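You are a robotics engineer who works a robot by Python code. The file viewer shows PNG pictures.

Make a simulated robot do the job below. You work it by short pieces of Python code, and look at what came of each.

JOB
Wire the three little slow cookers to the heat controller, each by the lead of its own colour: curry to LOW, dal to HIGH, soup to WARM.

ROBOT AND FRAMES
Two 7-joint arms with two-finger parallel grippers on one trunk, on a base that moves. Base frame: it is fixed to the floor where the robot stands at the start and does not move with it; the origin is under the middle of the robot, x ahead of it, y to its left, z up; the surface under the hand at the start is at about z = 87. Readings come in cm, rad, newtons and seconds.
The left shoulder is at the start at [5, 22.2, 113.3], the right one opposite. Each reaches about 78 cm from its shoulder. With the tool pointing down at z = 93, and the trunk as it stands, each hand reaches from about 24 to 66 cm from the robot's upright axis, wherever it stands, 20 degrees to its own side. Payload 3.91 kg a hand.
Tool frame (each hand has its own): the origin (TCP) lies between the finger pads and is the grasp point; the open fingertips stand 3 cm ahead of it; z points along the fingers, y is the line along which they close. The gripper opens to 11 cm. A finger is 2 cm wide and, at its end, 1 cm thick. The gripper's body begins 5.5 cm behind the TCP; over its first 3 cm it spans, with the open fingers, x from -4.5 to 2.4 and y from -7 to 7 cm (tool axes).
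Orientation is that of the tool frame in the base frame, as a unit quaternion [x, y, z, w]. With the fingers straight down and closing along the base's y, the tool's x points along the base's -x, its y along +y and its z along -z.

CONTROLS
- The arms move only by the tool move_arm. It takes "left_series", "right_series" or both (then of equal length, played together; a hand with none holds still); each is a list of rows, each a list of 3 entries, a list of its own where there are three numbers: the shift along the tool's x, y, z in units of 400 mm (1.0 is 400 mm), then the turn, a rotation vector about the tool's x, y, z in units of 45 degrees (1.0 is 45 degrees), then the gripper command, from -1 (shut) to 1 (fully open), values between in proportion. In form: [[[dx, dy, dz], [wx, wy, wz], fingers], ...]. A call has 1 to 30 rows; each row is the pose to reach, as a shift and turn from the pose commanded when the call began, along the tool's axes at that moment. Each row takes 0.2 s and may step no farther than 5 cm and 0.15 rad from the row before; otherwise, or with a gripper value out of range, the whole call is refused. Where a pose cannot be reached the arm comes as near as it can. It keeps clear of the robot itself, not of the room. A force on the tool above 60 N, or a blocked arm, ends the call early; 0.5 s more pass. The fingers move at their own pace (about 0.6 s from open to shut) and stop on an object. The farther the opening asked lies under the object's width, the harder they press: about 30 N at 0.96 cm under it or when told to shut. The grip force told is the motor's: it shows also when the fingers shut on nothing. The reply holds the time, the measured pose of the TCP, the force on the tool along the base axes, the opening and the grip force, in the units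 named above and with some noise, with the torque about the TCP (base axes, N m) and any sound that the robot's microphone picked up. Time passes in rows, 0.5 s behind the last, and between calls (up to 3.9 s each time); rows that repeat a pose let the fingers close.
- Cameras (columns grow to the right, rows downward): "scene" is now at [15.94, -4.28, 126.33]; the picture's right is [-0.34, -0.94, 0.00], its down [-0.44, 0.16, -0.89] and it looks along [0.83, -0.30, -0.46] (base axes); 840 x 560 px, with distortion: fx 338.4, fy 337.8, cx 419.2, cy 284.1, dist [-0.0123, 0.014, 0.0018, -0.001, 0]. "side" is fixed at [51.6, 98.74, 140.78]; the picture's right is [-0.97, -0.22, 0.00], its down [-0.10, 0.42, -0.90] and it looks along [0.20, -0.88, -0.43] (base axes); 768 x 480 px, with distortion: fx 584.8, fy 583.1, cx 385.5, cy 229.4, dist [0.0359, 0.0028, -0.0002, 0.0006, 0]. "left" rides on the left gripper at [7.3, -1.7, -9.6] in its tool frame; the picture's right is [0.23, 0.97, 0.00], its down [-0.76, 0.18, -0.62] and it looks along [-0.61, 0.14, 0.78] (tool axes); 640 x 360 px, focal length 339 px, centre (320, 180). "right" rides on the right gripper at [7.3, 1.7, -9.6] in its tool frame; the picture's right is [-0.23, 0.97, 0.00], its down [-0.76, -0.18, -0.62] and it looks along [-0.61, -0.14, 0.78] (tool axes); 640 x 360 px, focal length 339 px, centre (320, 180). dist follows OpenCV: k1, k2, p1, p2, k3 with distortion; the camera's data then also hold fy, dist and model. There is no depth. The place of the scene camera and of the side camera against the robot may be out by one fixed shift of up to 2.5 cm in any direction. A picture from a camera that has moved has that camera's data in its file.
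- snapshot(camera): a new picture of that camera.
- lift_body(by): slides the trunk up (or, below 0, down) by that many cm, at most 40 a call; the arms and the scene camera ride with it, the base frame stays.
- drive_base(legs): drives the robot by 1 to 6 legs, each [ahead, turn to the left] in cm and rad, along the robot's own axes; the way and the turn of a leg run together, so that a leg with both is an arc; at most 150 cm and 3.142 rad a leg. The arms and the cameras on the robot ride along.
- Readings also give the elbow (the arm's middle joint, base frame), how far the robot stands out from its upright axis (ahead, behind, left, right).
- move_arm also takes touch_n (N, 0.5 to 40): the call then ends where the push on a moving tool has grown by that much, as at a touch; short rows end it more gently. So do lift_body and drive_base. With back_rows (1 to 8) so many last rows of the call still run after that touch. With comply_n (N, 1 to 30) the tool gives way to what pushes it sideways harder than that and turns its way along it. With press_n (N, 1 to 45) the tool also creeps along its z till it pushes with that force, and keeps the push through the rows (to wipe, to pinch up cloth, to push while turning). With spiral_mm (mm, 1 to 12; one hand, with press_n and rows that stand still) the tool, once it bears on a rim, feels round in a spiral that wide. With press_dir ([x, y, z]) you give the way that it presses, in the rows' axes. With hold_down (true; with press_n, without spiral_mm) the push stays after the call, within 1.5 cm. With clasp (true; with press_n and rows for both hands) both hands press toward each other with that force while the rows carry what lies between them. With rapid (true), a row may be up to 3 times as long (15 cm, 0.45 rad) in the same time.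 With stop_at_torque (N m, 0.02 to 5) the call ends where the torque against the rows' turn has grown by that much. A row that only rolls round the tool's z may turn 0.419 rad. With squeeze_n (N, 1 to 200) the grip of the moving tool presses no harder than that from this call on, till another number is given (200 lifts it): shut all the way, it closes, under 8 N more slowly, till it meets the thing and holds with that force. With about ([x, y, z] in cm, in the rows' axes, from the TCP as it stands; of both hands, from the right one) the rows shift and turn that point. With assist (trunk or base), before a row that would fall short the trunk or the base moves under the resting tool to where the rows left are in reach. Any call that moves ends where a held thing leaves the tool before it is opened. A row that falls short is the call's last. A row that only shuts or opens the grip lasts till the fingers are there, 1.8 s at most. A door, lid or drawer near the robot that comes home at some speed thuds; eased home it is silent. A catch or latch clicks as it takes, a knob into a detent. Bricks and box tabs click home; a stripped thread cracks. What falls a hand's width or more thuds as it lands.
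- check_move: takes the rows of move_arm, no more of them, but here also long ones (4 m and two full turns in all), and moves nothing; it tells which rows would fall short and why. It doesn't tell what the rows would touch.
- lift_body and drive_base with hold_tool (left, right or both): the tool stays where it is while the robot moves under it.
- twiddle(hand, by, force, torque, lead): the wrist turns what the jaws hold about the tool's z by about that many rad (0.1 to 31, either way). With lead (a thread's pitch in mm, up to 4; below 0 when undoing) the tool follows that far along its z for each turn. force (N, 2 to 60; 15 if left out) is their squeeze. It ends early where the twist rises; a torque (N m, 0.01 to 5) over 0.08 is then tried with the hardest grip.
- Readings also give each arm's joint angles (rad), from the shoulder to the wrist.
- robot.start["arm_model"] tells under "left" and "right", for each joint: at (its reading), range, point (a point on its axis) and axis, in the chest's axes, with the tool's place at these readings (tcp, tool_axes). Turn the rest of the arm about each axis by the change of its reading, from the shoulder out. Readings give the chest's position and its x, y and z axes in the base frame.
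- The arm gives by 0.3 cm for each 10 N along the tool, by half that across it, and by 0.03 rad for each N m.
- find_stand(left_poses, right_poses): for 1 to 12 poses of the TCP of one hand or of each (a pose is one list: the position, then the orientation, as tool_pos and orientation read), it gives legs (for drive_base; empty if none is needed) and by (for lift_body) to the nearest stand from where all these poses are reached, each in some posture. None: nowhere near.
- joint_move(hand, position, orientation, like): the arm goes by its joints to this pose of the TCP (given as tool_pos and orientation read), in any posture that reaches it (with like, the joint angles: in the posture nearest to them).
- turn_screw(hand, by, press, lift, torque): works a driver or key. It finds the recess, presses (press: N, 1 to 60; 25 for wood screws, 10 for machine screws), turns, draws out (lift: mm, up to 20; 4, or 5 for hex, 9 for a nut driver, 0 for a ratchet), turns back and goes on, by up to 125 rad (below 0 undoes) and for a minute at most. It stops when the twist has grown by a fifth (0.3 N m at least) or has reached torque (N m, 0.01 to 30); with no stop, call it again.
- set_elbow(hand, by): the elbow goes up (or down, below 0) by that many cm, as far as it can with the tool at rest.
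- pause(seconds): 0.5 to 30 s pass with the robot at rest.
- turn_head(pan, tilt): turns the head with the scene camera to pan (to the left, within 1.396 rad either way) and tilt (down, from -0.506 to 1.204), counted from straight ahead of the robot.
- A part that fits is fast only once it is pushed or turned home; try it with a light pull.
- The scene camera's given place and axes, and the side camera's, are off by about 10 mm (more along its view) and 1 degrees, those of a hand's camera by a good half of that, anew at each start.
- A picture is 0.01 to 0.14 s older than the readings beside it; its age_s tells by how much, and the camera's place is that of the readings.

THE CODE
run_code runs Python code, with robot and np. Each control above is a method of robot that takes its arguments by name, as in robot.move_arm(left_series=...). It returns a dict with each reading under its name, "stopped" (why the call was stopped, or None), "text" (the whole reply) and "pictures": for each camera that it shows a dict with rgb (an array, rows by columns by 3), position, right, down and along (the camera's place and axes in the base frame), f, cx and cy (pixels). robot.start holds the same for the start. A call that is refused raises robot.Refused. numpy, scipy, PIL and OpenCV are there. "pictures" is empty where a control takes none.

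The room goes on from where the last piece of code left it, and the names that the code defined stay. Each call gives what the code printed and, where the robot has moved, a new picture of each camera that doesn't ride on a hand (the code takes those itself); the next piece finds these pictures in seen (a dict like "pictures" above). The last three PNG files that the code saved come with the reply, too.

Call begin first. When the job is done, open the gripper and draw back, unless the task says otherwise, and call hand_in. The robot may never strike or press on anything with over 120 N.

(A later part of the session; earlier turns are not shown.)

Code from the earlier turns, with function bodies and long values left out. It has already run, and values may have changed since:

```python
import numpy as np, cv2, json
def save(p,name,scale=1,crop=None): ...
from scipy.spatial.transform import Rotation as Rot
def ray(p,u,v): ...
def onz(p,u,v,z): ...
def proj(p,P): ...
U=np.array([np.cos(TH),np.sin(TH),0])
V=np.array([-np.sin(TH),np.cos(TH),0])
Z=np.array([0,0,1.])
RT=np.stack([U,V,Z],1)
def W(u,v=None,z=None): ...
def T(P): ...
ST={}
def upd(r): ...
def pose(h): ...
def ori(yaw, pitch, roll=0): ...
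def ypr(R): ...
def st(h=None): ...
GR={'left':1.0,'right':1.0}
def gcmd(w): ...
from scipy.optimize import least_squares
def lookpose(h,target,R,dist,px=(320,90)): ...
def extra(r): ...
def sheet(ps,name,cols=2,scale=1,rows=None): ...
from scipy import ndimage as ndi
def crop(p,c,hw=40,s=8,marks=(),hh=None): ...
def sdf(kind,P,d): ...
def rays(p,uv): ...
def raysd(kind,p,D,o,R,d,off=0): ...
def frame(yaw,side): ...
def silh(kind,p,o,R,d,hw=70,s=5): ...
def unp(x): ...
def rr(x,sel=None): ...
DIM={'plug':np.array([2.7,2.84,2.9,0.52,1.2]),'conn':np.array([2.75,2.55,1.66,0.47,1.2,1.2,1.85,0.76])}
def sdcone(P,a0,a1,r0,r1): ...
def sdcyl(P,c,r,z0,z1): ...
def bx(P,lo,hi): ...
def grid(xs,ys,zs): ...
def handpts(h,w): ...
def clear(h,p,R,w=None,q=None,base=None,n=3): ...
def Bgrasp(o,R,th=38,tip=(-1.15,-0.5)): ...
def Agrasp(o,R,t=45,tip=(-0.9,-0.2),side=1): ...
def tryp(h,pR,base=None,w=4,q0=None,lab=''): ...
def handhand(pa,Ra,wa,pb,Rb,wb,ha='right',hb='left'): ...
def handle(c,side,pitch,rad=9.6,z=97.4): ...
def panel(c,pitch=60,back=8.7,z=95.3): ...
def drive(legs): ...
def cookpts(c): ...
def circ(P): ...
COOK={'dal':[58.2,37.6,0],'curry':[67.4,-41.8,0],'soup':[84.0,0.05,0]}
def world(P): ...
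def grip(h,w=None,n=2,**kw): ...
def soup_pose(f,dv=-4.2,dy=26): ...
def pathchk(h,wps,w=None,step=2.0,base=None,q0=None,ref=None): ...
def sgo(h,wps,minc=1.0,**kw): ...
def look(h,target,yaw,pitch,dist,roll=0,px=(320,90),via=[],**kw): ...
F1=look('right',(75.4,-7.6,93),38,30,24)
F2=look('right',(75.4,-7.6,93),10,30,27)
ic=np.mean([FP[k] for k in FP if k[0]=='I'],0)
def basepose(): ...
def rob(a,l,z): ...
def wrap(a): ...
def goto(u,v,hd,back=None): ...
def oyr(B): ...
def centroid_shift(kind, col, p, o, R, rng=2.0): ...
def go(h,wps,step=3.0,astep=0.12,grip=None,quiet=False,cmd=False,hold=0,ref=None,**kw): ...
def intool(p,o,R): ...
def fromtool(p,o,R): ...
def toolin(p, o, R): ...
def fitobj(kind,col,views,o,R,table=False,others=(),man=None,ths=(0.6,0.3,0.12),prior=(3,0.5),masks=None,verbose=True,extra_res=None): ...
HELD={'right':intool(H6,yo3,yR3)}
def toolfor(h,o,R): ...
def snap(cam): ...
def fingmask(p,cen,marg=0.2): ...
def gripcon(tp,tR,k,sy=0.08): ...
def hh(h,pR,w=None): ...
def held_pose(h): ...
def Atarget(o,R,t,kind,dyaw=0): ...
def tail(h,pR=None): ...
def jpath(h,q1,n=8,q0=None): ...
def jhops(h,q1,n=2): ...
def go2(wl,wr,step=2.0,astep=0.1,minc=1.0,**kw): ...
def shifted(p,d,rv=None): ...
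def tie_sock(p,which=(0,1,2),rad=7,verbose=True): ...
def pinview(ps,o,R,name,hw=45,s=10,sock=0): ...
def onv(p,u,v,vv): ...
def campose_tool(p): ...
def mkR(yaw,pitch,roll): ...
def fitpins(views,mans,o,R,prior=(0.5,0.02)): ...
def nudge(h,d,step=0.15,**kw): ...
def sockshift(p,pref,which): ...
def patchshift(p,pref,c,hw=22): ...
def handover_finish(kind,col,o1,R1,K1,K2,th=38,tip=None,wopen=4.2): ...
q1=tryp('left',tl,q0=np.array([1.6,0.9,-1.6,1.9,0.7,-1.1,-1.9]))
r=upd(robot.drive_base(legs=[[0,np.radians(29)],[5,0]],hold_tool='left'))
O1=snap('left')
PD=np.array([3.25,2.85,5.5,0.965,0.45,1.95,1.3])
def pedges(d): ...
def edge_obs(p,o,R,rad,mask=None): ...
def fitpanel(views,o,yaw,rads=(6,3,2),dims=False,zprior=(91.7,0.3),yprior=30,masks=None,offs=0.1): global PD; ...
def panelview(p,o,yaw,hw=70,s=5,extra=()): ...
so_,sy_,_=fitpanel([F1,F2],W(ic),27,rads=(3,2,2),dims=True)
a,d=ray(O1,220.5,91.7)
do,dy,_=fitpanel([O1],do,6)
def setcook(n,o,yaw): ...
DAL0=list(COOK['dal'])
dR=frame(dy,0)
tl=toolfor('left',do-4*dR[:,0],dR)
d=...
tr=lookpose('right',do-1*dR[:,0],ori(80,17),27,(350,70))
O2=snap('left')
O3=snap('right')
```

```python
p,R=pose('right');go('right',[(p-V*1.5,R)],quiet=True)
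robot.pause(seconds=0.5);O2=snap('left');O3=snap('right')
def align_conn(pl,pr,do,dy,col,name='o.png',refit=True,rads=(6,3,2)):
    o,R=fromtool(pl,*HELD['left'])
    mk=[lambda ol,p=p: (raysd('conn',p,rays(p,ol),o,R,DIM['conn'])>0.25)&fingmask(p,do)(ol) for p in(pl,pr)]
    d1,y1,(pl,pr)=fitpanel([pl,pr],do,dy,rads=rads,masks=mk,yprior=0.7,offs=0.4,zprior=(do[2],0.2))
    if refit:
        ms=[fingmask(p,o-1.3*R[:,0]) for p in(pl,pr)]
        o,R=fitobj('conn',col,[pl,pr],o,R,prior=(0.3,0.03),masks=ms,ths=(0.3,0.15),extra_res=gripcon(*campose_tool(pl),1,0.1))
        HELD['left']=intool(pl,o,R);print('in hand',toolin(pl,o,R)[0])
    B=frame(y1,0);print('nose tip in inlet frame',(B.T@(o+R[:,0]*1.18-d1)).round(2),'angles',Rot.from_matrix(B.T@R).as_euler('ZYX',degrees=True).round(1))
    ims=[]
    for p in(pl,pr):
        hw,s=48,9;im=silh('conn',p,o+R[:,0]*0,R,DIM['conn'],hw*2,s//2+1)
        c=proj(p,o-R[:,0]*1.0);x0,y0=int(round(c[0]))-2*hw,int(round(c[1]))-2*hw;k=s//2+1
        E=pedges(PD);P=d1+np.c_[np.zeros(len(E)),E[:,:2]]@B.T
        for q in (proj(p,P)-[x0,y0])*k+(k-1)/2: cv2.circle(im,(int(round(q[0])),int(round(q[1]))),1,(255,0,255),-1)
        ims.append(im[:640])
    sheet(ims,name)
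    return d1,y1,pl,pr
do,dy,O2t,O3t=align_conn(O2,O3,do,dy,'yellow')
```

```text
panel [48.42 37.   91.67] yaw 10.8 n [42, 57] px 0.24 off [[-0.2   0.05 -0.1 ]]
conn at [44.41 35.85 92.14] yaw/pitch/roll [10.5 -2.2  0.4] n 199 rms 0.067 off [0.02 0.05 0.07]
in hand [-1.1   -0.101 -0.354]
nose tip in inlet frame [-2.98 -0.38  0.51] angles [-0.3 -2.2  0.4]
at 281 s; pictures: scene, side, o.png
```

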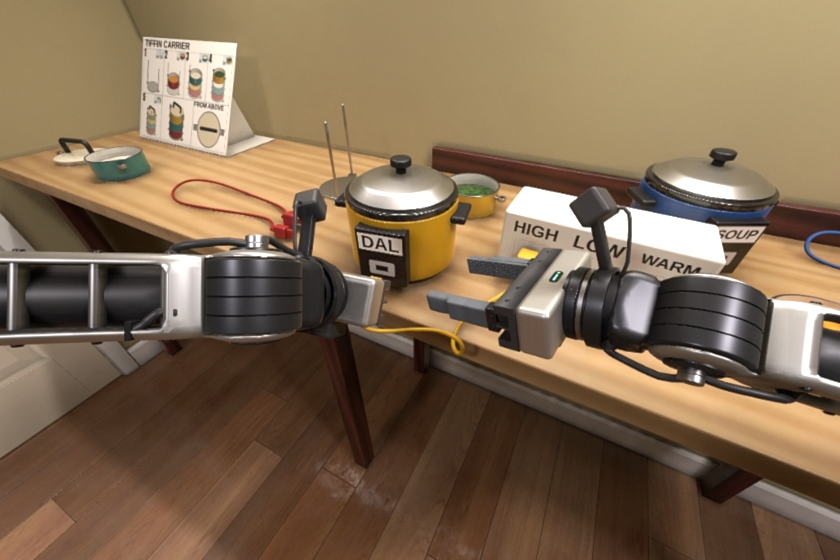

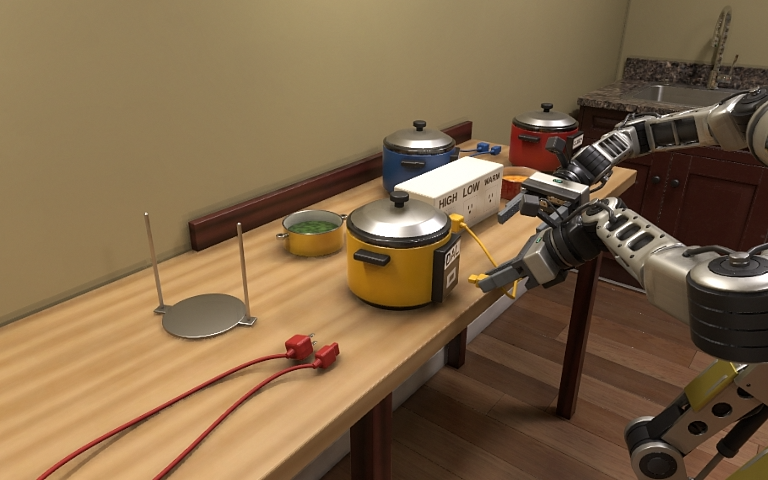

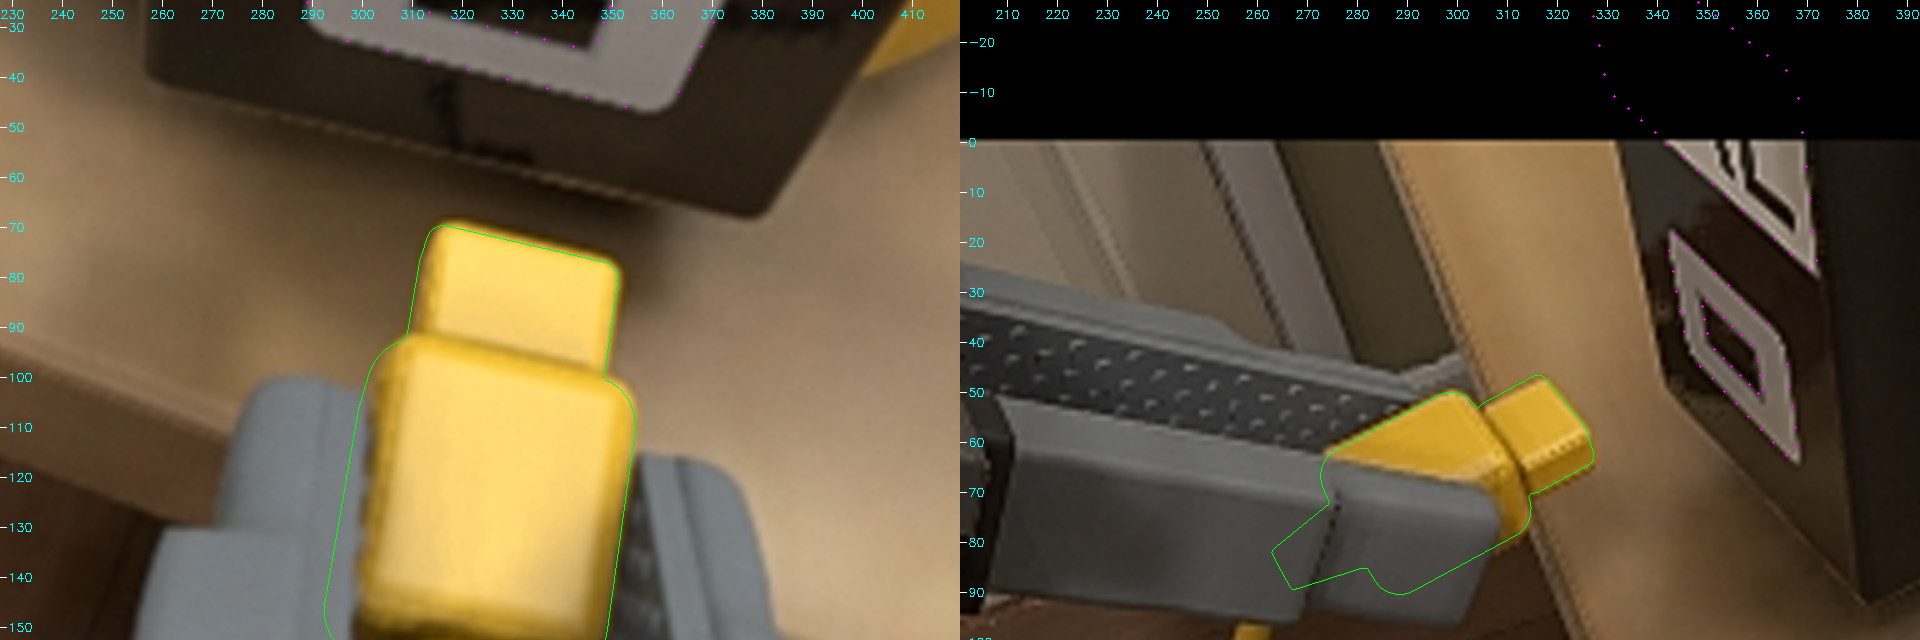

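```python
def conn_to(pl,do,dy,gap,**kw):
    B=frame(dy,0);return go('left',[toolfor('left',do-(1.18+gap)*B[:,0],B)],ref=campose_tool(pl),step=0.4,astep=0.02,touch_n=3,**kw)
conn_to(O2t,do,dy,0.7)
robot.pause(seconds=0.5);O4=snap('left');O5=snap('right')
do,dy,O4t,O5t=align_conn(O4,O5,do,dy,'yellow')
```

```text
left uvz [43.45 35.81 93.34] ypr [11.3 41.2 -0. ] F [ 0.1  0.6 -0.9] Tq [-0.04  0.03 -0.01] w 2.28 g 30.0 q [ 1.42  0.65 -1.68  1.98  0.55 -1.1  -1.82] elb [  9.  53. 110.]
panel [48.54 37.05 91.55] yaw 10.8 n [54, 55] px 0.26 off [[-0.09  0.08 -0.21]]
conn at [46.65 36.63 91.66] yaw/pitch/roll [11.1  0.4 -0.1] n 163 rms 0.049 off [-0.02  0.08  0.07]
in hand [-1.106 -0.055 -0.325]
nose tip in inlet frame [-0.75 -0.05  0.1 ] angles [ 0.3  0.4 -0.1]
at 284 s; pictures: scene, side, o.png
```

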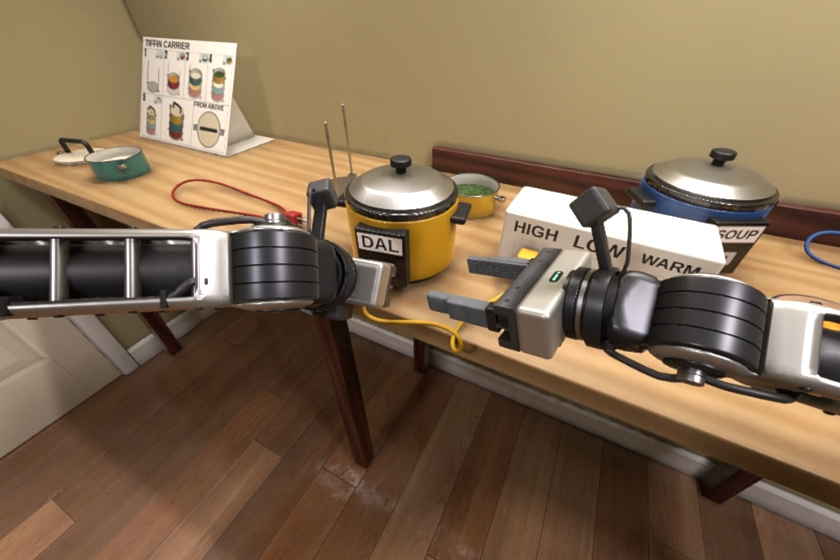

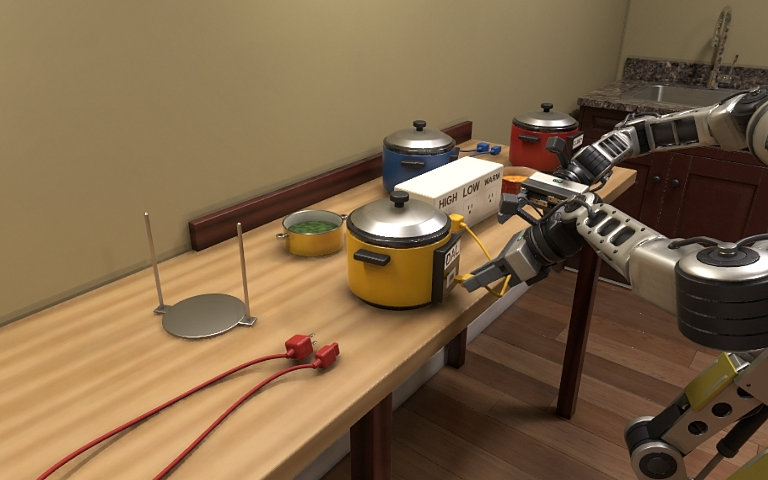

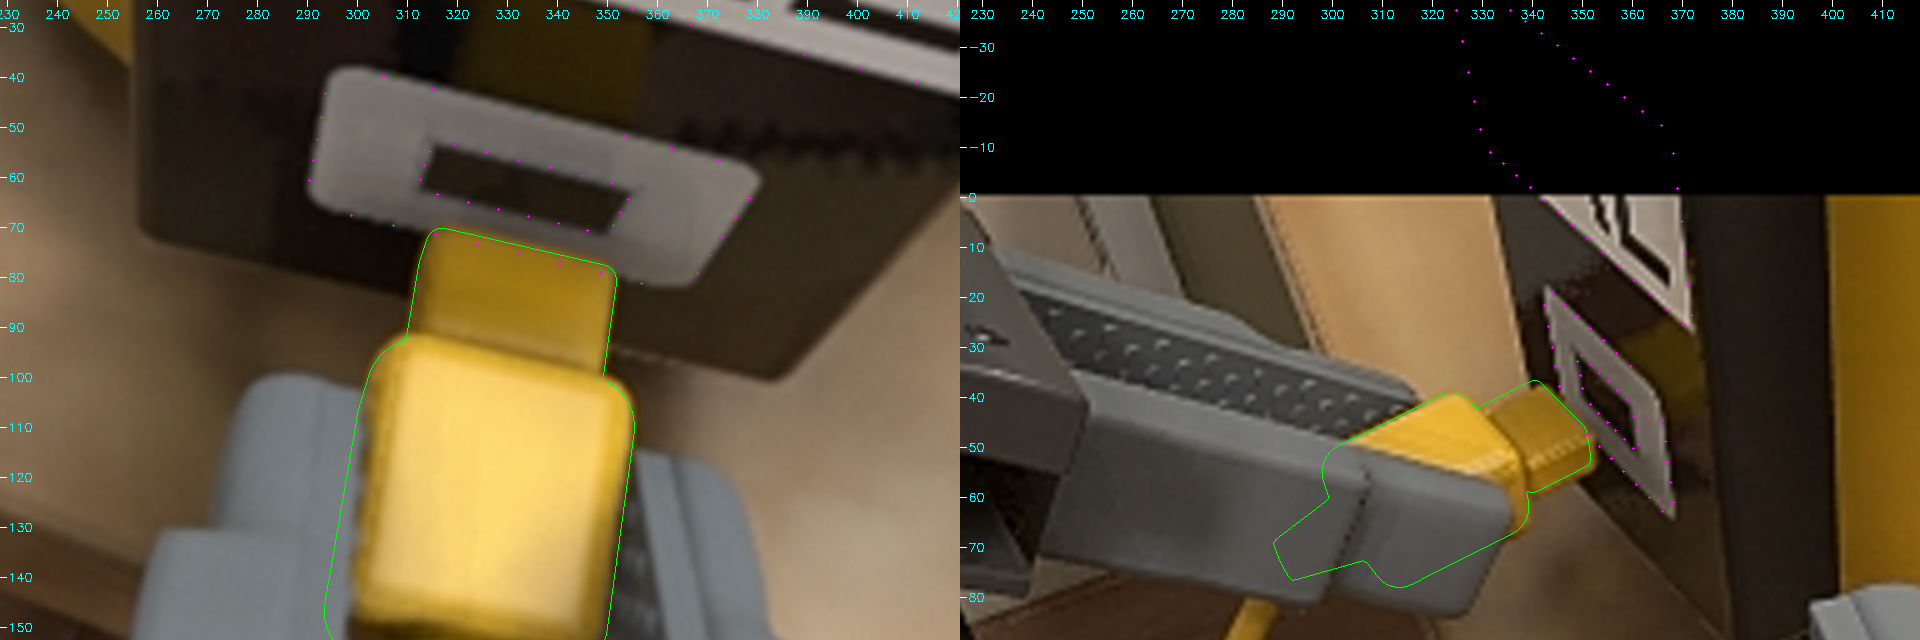

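```python
B=frame(dy,0);a_=B[:,0];p0=pose('left')[0]
ims=[]
for d in(0.5*a_-0.06*Z+0.03*B[:,1],0.6*a_,0.45*a_):
    r=nudge('left',d,touch_n=4,hold=2)
    p=snap('right');ims.append(crop(p,(345,45),45,6));print('travel %.2f'%((pose('left')[0]-p0)@a_),'panel px',patchshift(p,O5,(380,30),16))
    if r['stopped']: break
sheet(ims,'n.png',3)
```

```text
left uvz [43.87 36.2  93.28] ypr [11.3 41.1 -0.1] F [ 0.3 -0.6  0.2] Tq [-0.04  0.01  0.  ] w 2.28 g 30.1 q [ 1.42  0.65 -1.68  1.96  0.56 -1.09 -1.83] elb [ 10.  53. 110.]
travel 0.49 panel px (array([0., 0.]), 0.99)
>> stopped in row 6 (left hand): the force on the tool changed by as much as was asked; the commanded pose now lies on the row's line, as far along as the tool got ["stopped in row 6 (left hand): the force on the tool changed by as much as was asked; the commanded pose now lies on the row's line, as far along as the tool got"]
left uvz [44.42 36.16 93.33] ypr [11.3 41.1 -0.1] F [-0.4 -0.6 -0.3] Tq [-0.04  0.01  0.  ] w 2.28 g 30.0 q [ 1.42  0.64 -1.68  1.94  0.57 -1.08 -1.83] elb [ 10.  53. 110.]
travel 1.02 panel px (array([ 0.25, -0.25]), 0.97)
at 287 s; pictures: scene, side, n.png
```

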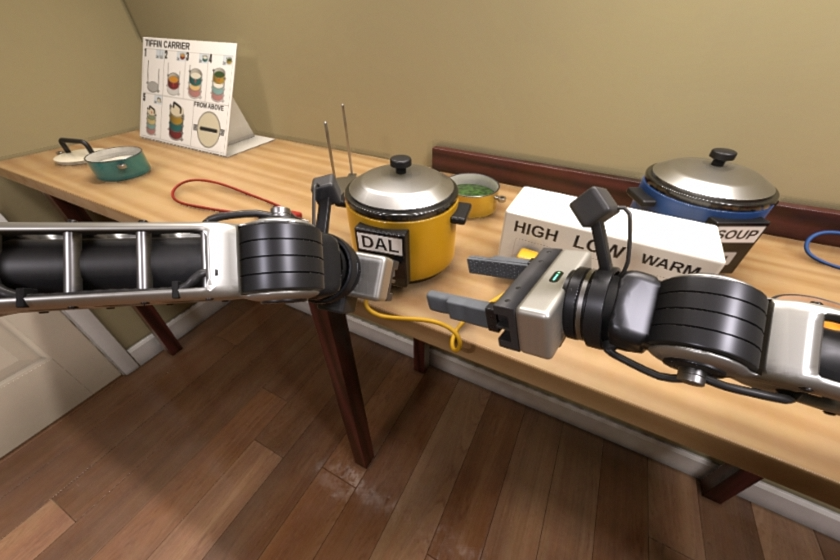

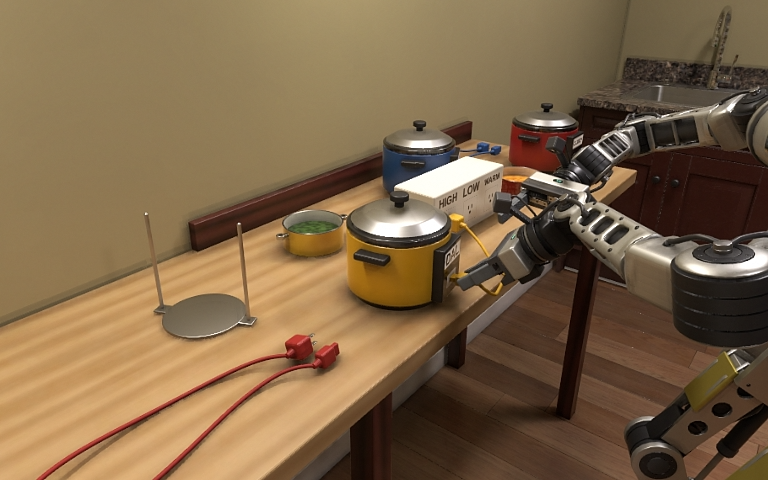

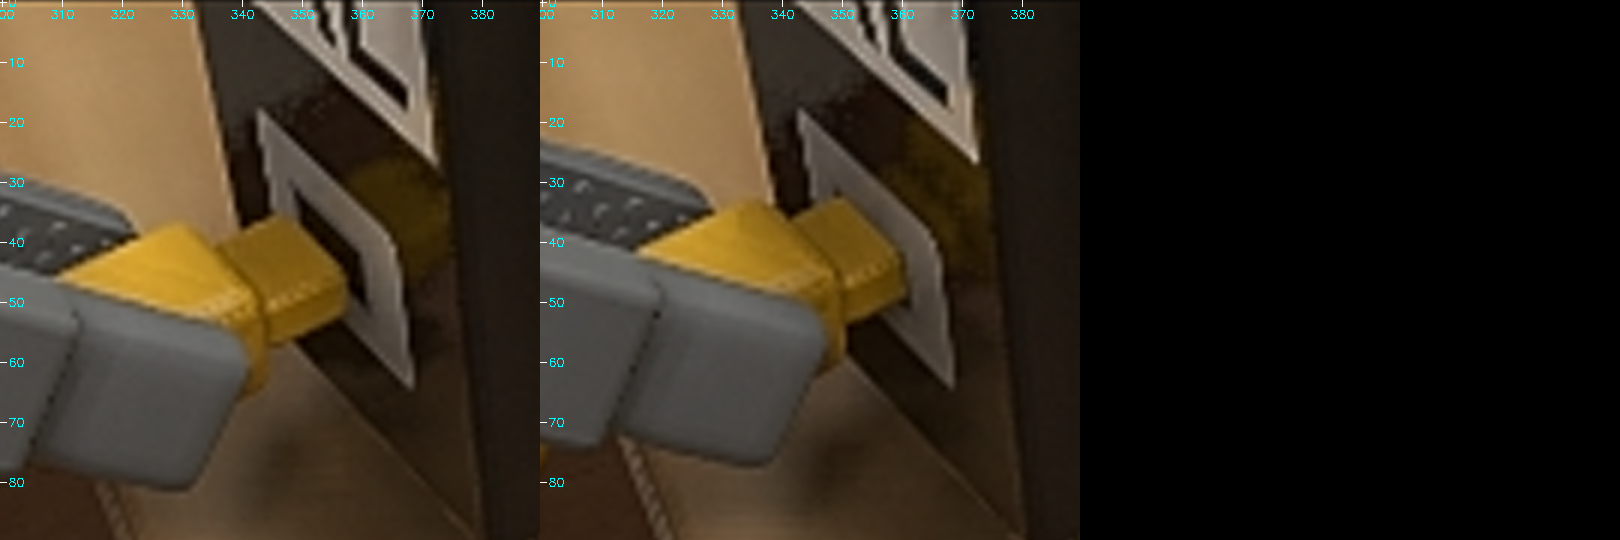

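```python
ims=[]
for d in(0.3*a_,0.3*a_):
    r=nudge('left',d,step=0.1,touch_n=7,hold=2)
    p=snap('right');ims.append(crop(p,(345,45),45,6));print('travel %.2f'%((pose('left')[0]-p0)@a_),'panel px',patchshift(p,O5,(380,30),16))
    if r['stopped'] or np.linalg.norm(ST['left_contact_force'])>8: break
sheet(ims,'n.png',2)
```

```text
left uvz [44.62 36.12 93.44] ypr [11.2 41.5  0.1] F [-2.9 -0.8  0.7] Tq [-0.01  0.03  0.01] w 2.28 g 30.0 q [ 1.43  0.63 -1.68  1.92  0.58 -1.08 -1.84] elb [ 10.  53. 110.]
travel 1.21 panel px (array([0.5, 0. ]), 0.97)
left uvz [44.67 36.33 93.42] ypr [11.1 41.4  0.1] F [-5.5 -2.1  0.7] Tq [-0.07  0.   -0.03] w 2.28 g 30.0 q [ 1.43  0.63 -1.68  1.92  0.58 -1.07 -1.84] elb [ 10.  53. 110.]
travel 1.30 panel px (array([1.  , 0.25]), 0.98)
at 289 s; pictures: scene, side, n.png
```

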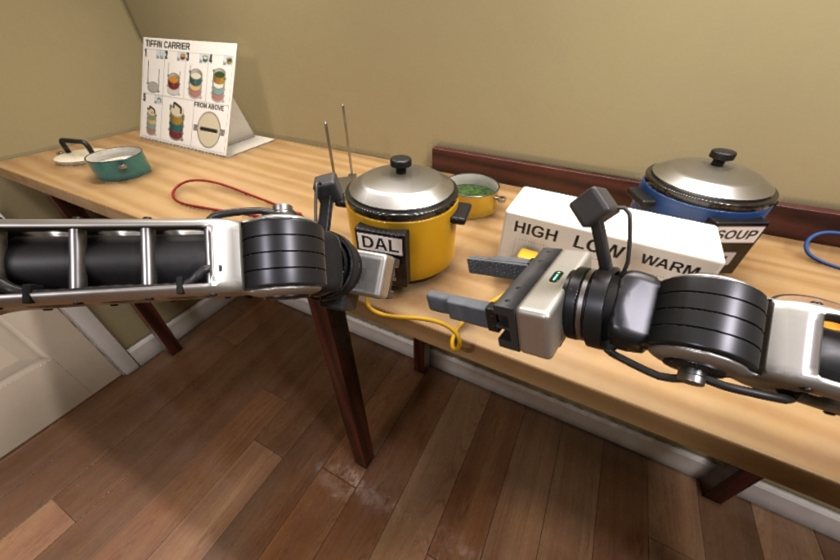

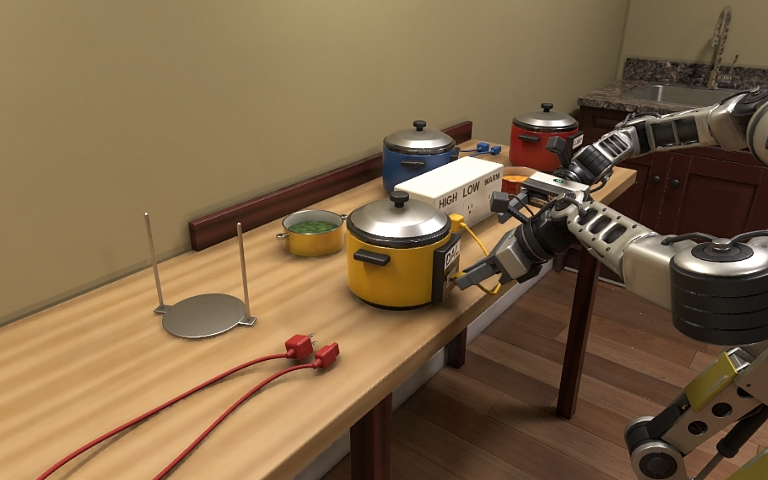

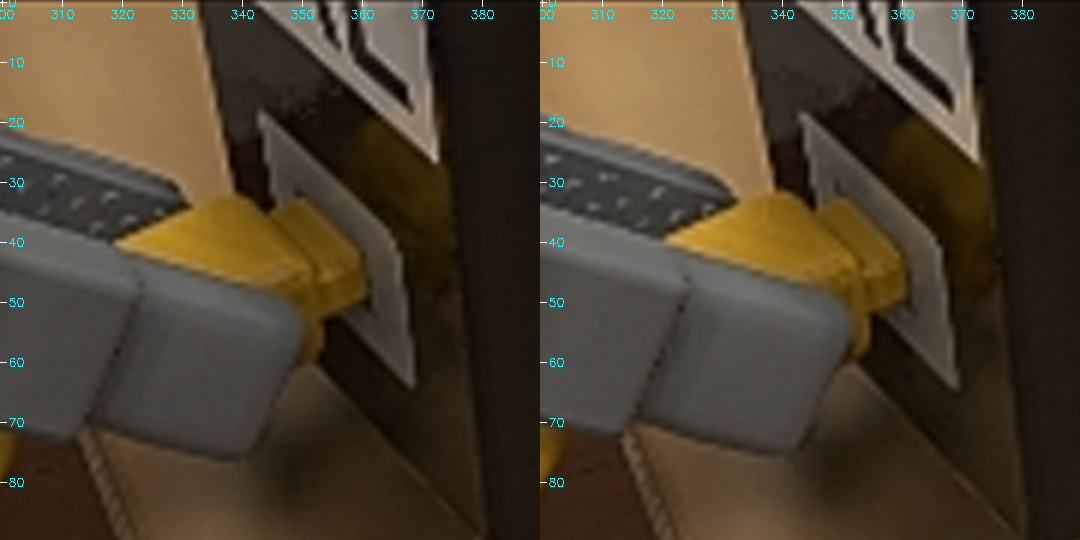

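```python
setcook('dal',do,dy)
hp,hR_=handle(COOK['dal'],-1,58,rad=9.7,z=96.9)
p,R=pose('right')
wps=[(p+Z*8-V*2,R),(hp-7*hR_[:,2],hR_)]
print([hh('right',w) for w in wps],hh('right',(hp,hR_)),clear('right',hp,hR_,6.8,n=5))
sgo('right',wps,step=2,grip=gcmd(6.8))
robot.pause(seconds=0.5);Q1=snap('right')
def hpts(c,side=-1):
    u,v,y=c;Rz=Rot.from_euler('z',y,degrees=True).as_matrix()
    return np.array([W(np.array([u,v,0])+Rz@[a,side*10.3,z]) for a in(-2.5,2.5) for z in(97.9,96.9)])
save(crop(Q1,(320,100),130,4,proj(Q1,hpts(COOK['dal'])),100),'q.png')
```

```text
[(np.float64(5.17), np.float64(5.17)), (np.float64(13.32), np.float64(13.32))] (np.float64(10.33), np.float64(11.25)) [(0.8, 'dal:fin'), (3.6, 'ctrl:body'), (4.0, 'ctrl:fin'), (6.0, 'dal:body'), (7.5, 'dal:cam')]
path right err 0.00 margin 0.22 [(4.8, 'ctrl:fin'), (5.3, 'dal:fin'), (5.8, 'table:fore'), (5.8, 'table:upper')] qend [ 1.67  0.43 -1.49  0.94 -1.18  1.32 -0.79]
right uvz [ 60.49  24.07 105.28] ypr [101.   57.8  -0.1] F [ 1.2  0.5 -0.3] Tq [-0.05 -0.02  0.01] w 6.77 g 0.1 q [ 1.63  0.42 -1.38  0.94 -1.26  1.36 -0.78] elb [ 45.  -8. 116.]
at 294 s; pictures: scene, side, q.png
```

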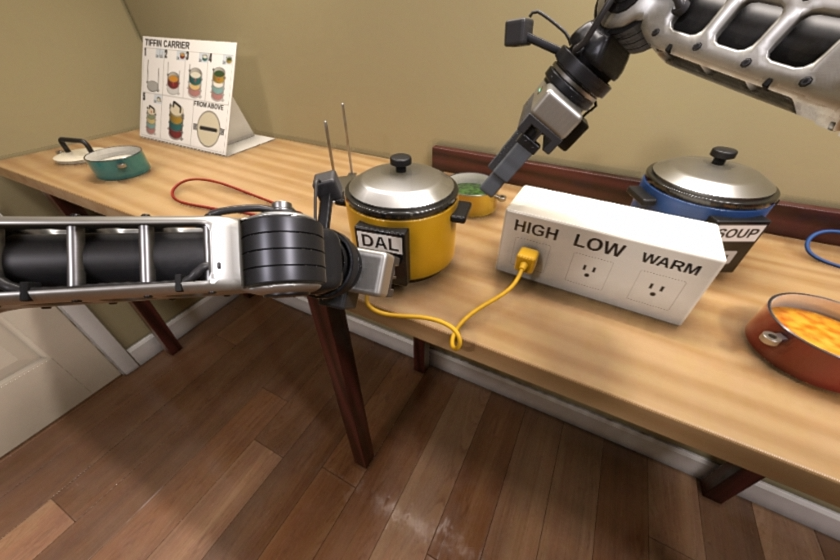

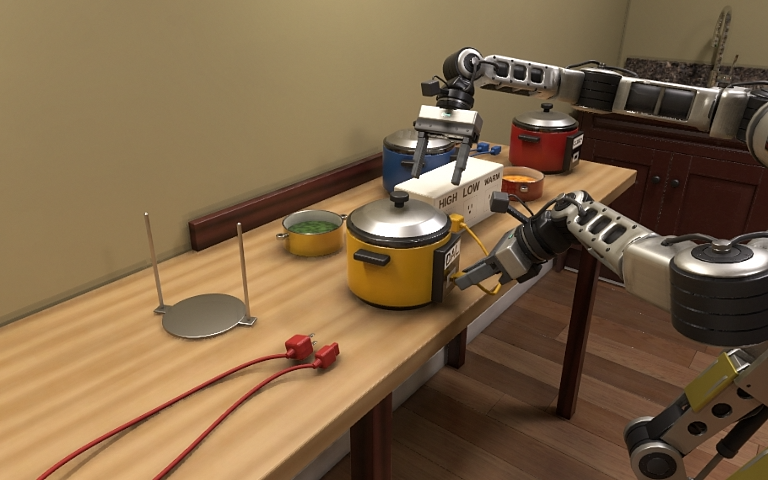

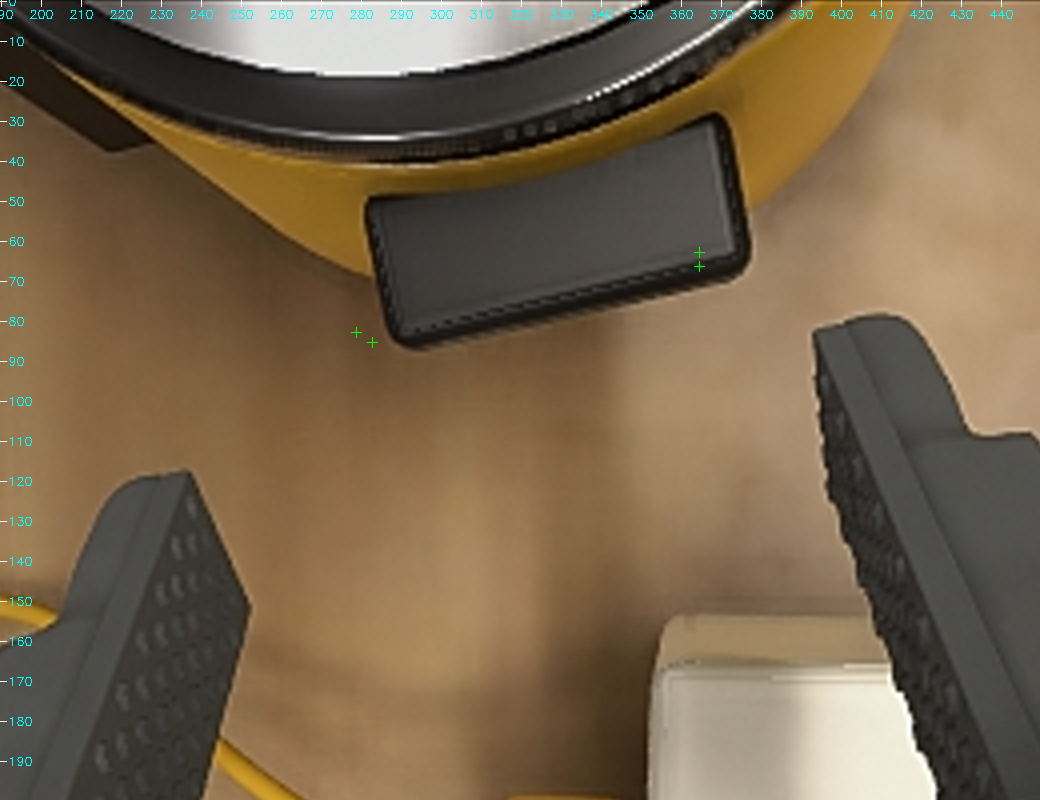

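```python
c=(onz(Q1,286,83,97.5)+onz(Q1,377,63,97.5))/2
print(T(c),frame(dy,0).T@(c-do))
tip=c+frame(dy,0)[:,1]*0.6;tip[2]=96.3
hp=tip-3*hR_[:,2]
r=go('right',[(hp-3*hR_[:,2],hR_),(hp,hR_)],ref=campose_tool(Q1),step=0.8,touch_n=4)
Q2=snap('right')
if not r['stopped']: grip('right',None,3)
st();Q3=snap('right');Q4=snap('left')
sheet([crop(Q2,(320,110),110,3,hh=80),crop(Q3,(320,110),110,3,hh=80),crop(Q4,(330,100),110,3,hh=80)],'q.png',3)
```

```text
[60.126 28.705 97.5  ] [  9.822 -10.37    5.951]
right uvz [60.59 27.55 98.81] ypr [100.9  58.1   0.1] F [0.5 0.7 0.5] Tq [-0.01  0.02  0.03] w 6.77 g 0.2 q [ 1.53  0.3  -1.41  0.81 -1.3   1.26 -0.84] elb [ 45.  -5. 113.]
left uvz [44.69 36.33 93.42] ypr [11.1 41.4  0.1] F [-3.8 -0.8  0.5] Tq [-0.07  0.04  0.01] w 2.28 g 29.8 q [ 1.43  0.63 -1.67  1.92  0.59 -1.07 -1.85] elb [ 10.  53. 110.]
right uvz [60.56 27.52 98.84] ypr [100.9  58.1   0.1] F [-2.5 -1.4 -0.3] Tq [ 0.    0.02 -0.02] w 5.59 g 30.0 q [ 1.53  0.3  -1.41  0.81 -1.3   1.26 -0.84] elb [ 45.  -5. 113.]
base uv [1.1 5.6] hd 27.3 chest z 114.0 out [68.1, 29.3, 44.2, 35.8] t 298.2
at 298 s; pictures: scene, side, q.png
```

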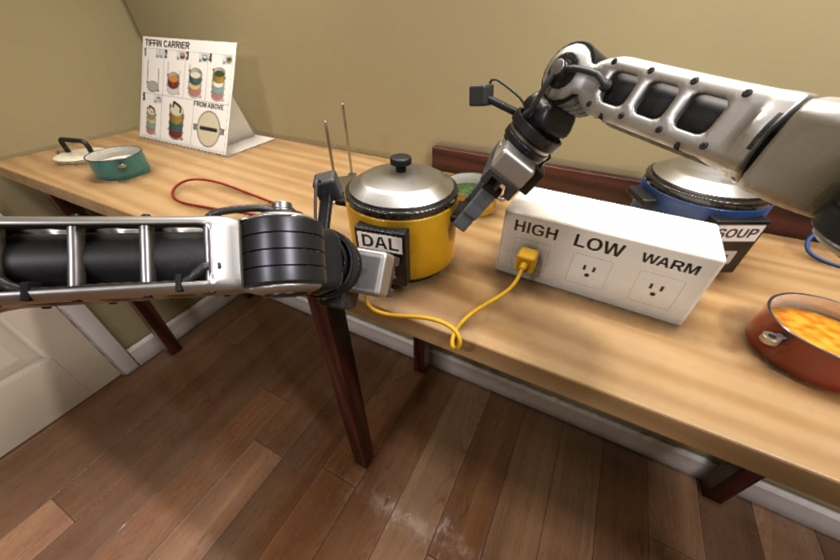

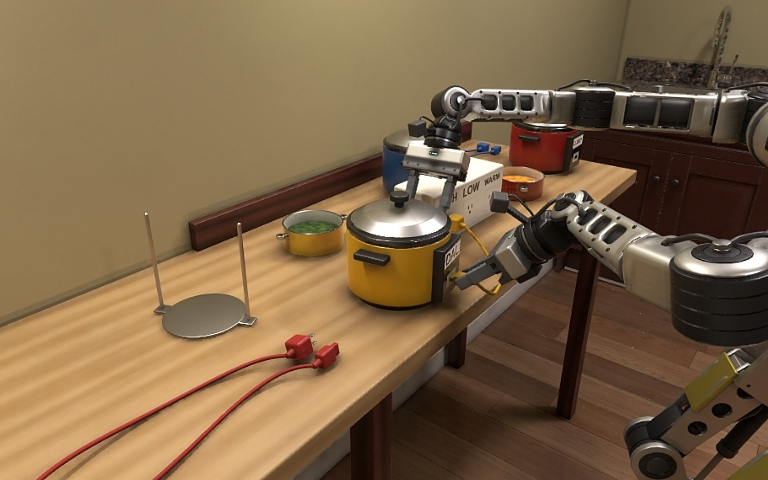

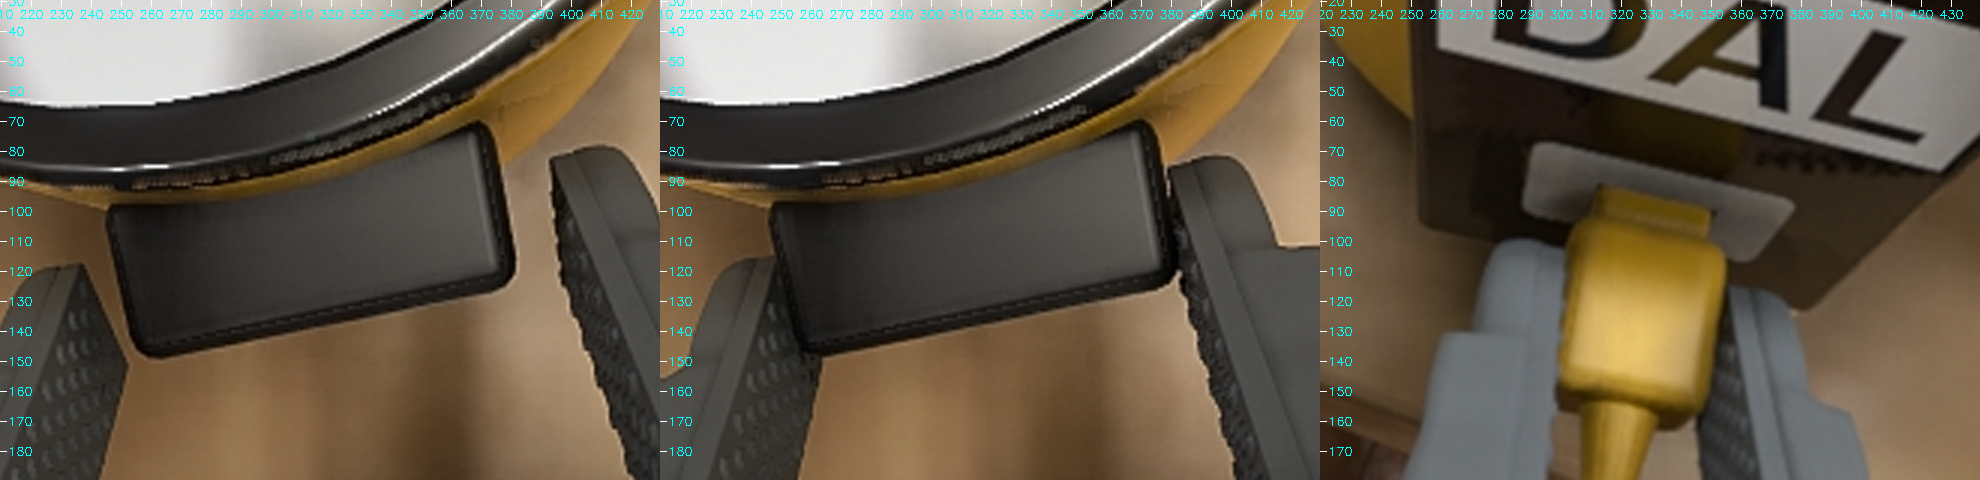

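```python
def rawmove(dl=None,dr=None,n=3,hold=2,**kw):
    # shifts (base frame, cm) from the commanded pose
    ser={}
    for h,d in(('left',dl),('right',dr)):
        if d is not None:
            s=pose(h)[1].T@d/40;ser[h+'_series']=[[(s*min(i,n)/n).tolist(),[0,0,0],GR[h]] for i in range(1,n+hold+1)]
    r=upd(robot.move_arm(**ser,**kw));e=[x for x in extra(r) if not x.startswith('stopped')]
    if e or r['stopped']: print('>>',r['stopped'],e)
    return r
def finfo(B,p0):
    print('travel %.2f'%((pose('left')[0]-p0)@B[:,0]),'FL',(B.T@ST['left_contact_force']).round(1),'TL',(B.T@ST['left_wrist_torque']).round(2),'FR',(B.T@ST['right_contact_force']).round(1),'TR',(B.T@ST['right_wrist_torque']).round(2),ypr(pose('left')[1]),ypr(pose('right')[1]))
ims=[]
for i in range(6):
    r=rawmove(0.27*a_,-0.08*a_);finfo(B,p0)
    ims.append(crop(snap('left'),(330,105),55,4))
    if -B[:,0]@ST['left_contact_force']>21: break
sheet(ims,'q.png',3)
```

```text
travel 1.52 FL [-11.3   1.3   3.1] TL [-0.01  0.08  0.03] FR [3.5 0.7 0.4] TR [-0.04  0.06  0.04] [11.4 41.6  0.1] [100.9  58.1   0.1]
travel 1.55 FL [-12.8   0.9   3.6] TL [-0.04  0.09  0.06] FR [3.1 1.6 0.3] TR [-0.01  0.06  0.03] [11.3 41.6  0. ] [100.9  58.1   0.1]
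>> None ['heard: snap']
travel 1.93 FL [-13.    0.2   3.5] TL [-0.02  0.06  0.04] FR [ 6.6  1.8 -0.4] TR [0.01 0.09 0.02] [11.2 41.5  0.1] [100.9  58.1   0.1]
travel 1.95 FL [-19.2   1.6   4. ] TL [-0.03  0.09  0.  ] FR [ 8.   3.9 -0.2] TR [-0.03  0.15  0.  ] [11.  41.6  0.1] [100.7  58.1   0.2]
travel 2.07 FL [-23.6   3.9   4.6] TL [ 0.01  0.12 -0.05] FR [9.7 1.2 0. ] TR [0.02 0.18 0.03] [11.1 41.8  0.1] [100.6  58.2   0.3]
at 304 s; pictures: scene, side, q.png
```

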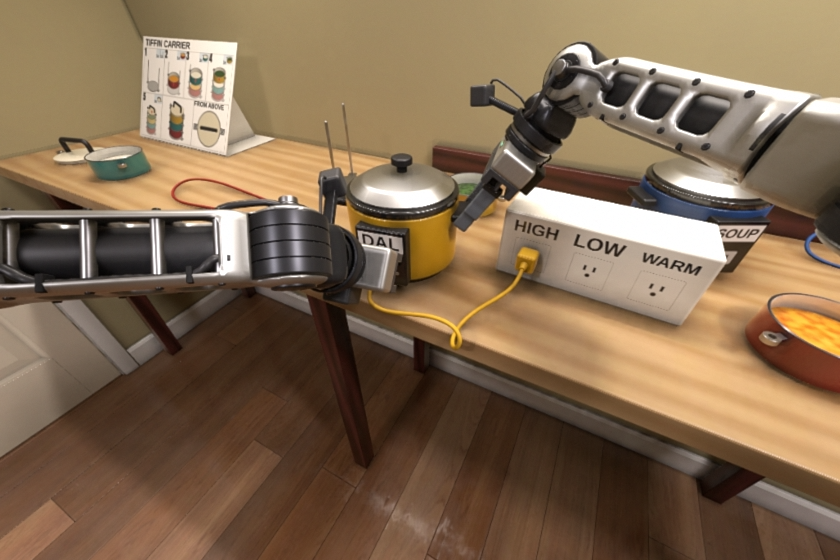

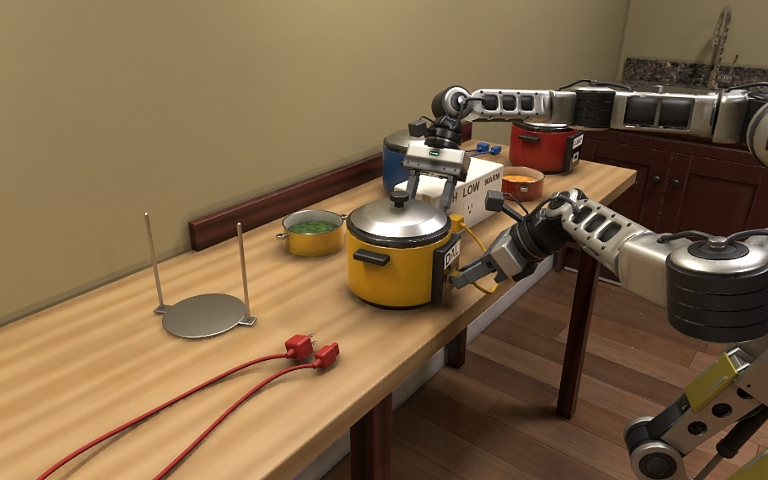

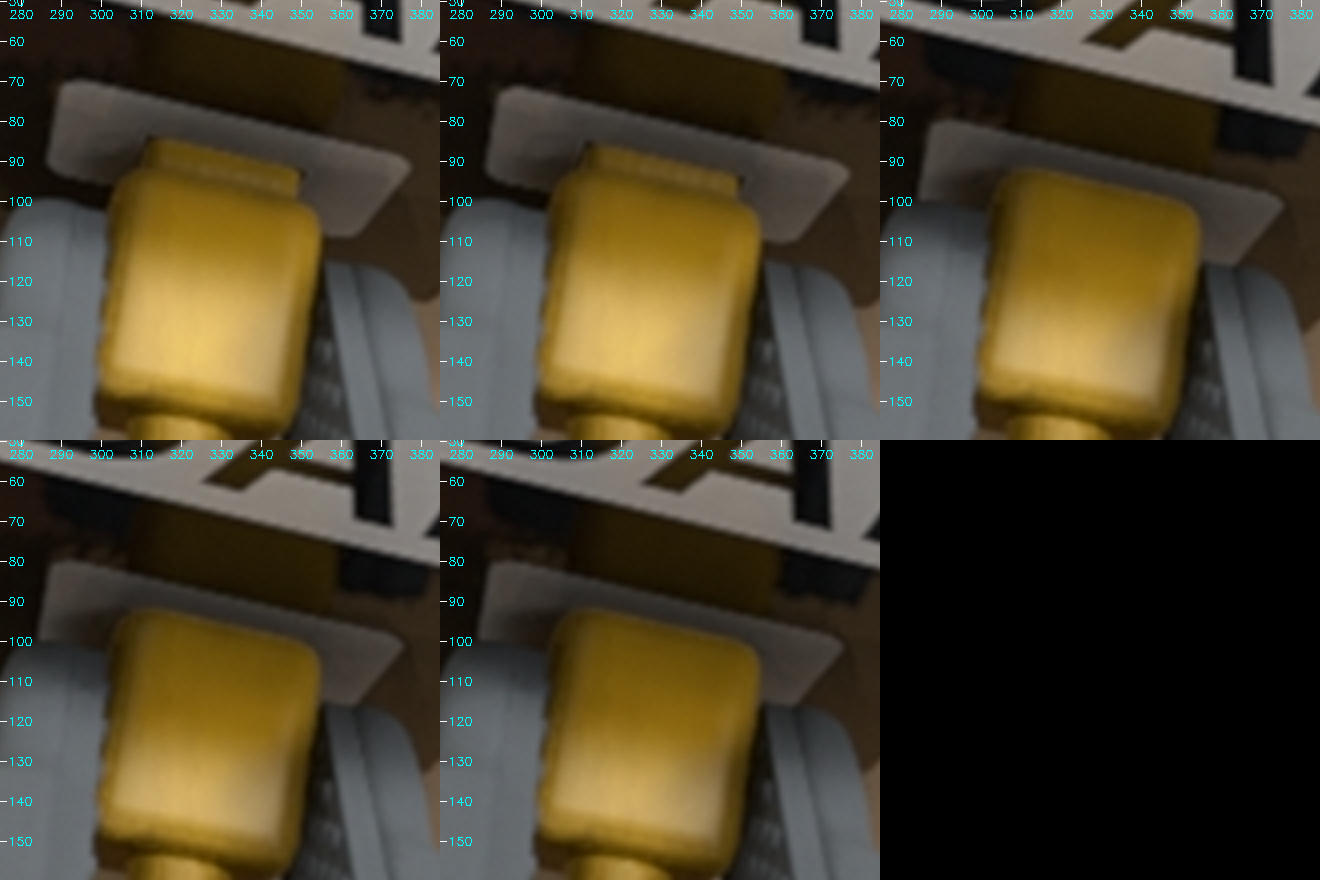

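```python
def relax(B,p0,pull=4.0):
    for i in range(6):
        fl=B[:,0]@ST['left_contact_force'];fr=B[:,0]@ST['right_contact_force']
        if abs(fl-pull)<1.5: break
        rawmove(np.clip((fl-pull)*0.03,-0.5,0.5)*B[:,0],np.clip(fr*0.015,-0.2,0.2)*B[:,0],n=2,hold=2);finfo(B,p0)
relax(B,p0)
Q5=snap('left')
rawmove(0.12*a_,None,n=1,hold=1);finfo(B,p0)
grip('left',4.0,3);p,R=pose('left');go('left',[(p-4*R[:,2],R)],step=0.8)
grip('right',7.0,3);p,R=pose('right');go('right',[(p-6*R[:,2],R)],step=1)
Q6=snap('left');HELD.pop('left')
sheet([crop(Q5,(330,105),55,5),crop(Q6,(330,70),55,5)],'q.png')
```

```text
travel 2.06 FL [-13.9   2.3   1.3] TL [-0.    0.09 -0.03] FR [5.1 0.2 1.1] TR [ 0.03  0.1  -0.11] [11.1 41.7 -0.1] [100.6  58.2   0.3]
travel 2.04 FL [-0.4 -0.5  0.1] TL [-0.03 -0.01 -0.05] FR [-1.4 -1.3 -0.9] TR [ 0.01 -0.05 -0.19] [11.1 41.2  0. ] [100.6  58.2   0.3]
travel 2.04 FL [ 3.3 -1.  -0.6] TL [-0.06 -0.02 -0.05] FR [-2.  -1.3  0.2] TR [ 0.07 -0.06 -0.19] [11.1 41.1  0.1] [100.6  58.2   0.3]
travel 2.04 FL [ 0.5 -2.  -1.2] TL [-0.07 -0.08 -0.05] FR [-0.7  0.4 -0.2] TR [ 0.   -0.02 -0.19] [11.1 41.1  0.1] [100.6  58.2   0.3]
left uvz [42.47 35.76 95.85] ypr [11. 41.  0.] F [-0.5  0.5 -0.8] Tq [-0.02  0.    0.01] w 4.0 g 0.1 q [ 1.47  0.69 -1.65  2.04  0.62 -1.14 -1.84] elb [  9.  54. 111.]
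right uvz [ 60.99  24.36 104.07] ypr [100.6  58.1   0.4] F [-0.2  0.1 -0.7] Tq [0.02 0.01 0.  ] w 7.0 g 0.0 q [ 1.61  0.41 -1.38  0.91 -1.28  1.35 -0.79] elb [ 45.  -8. 115.]
at 312 s; pictures: scene, side, q.png
```

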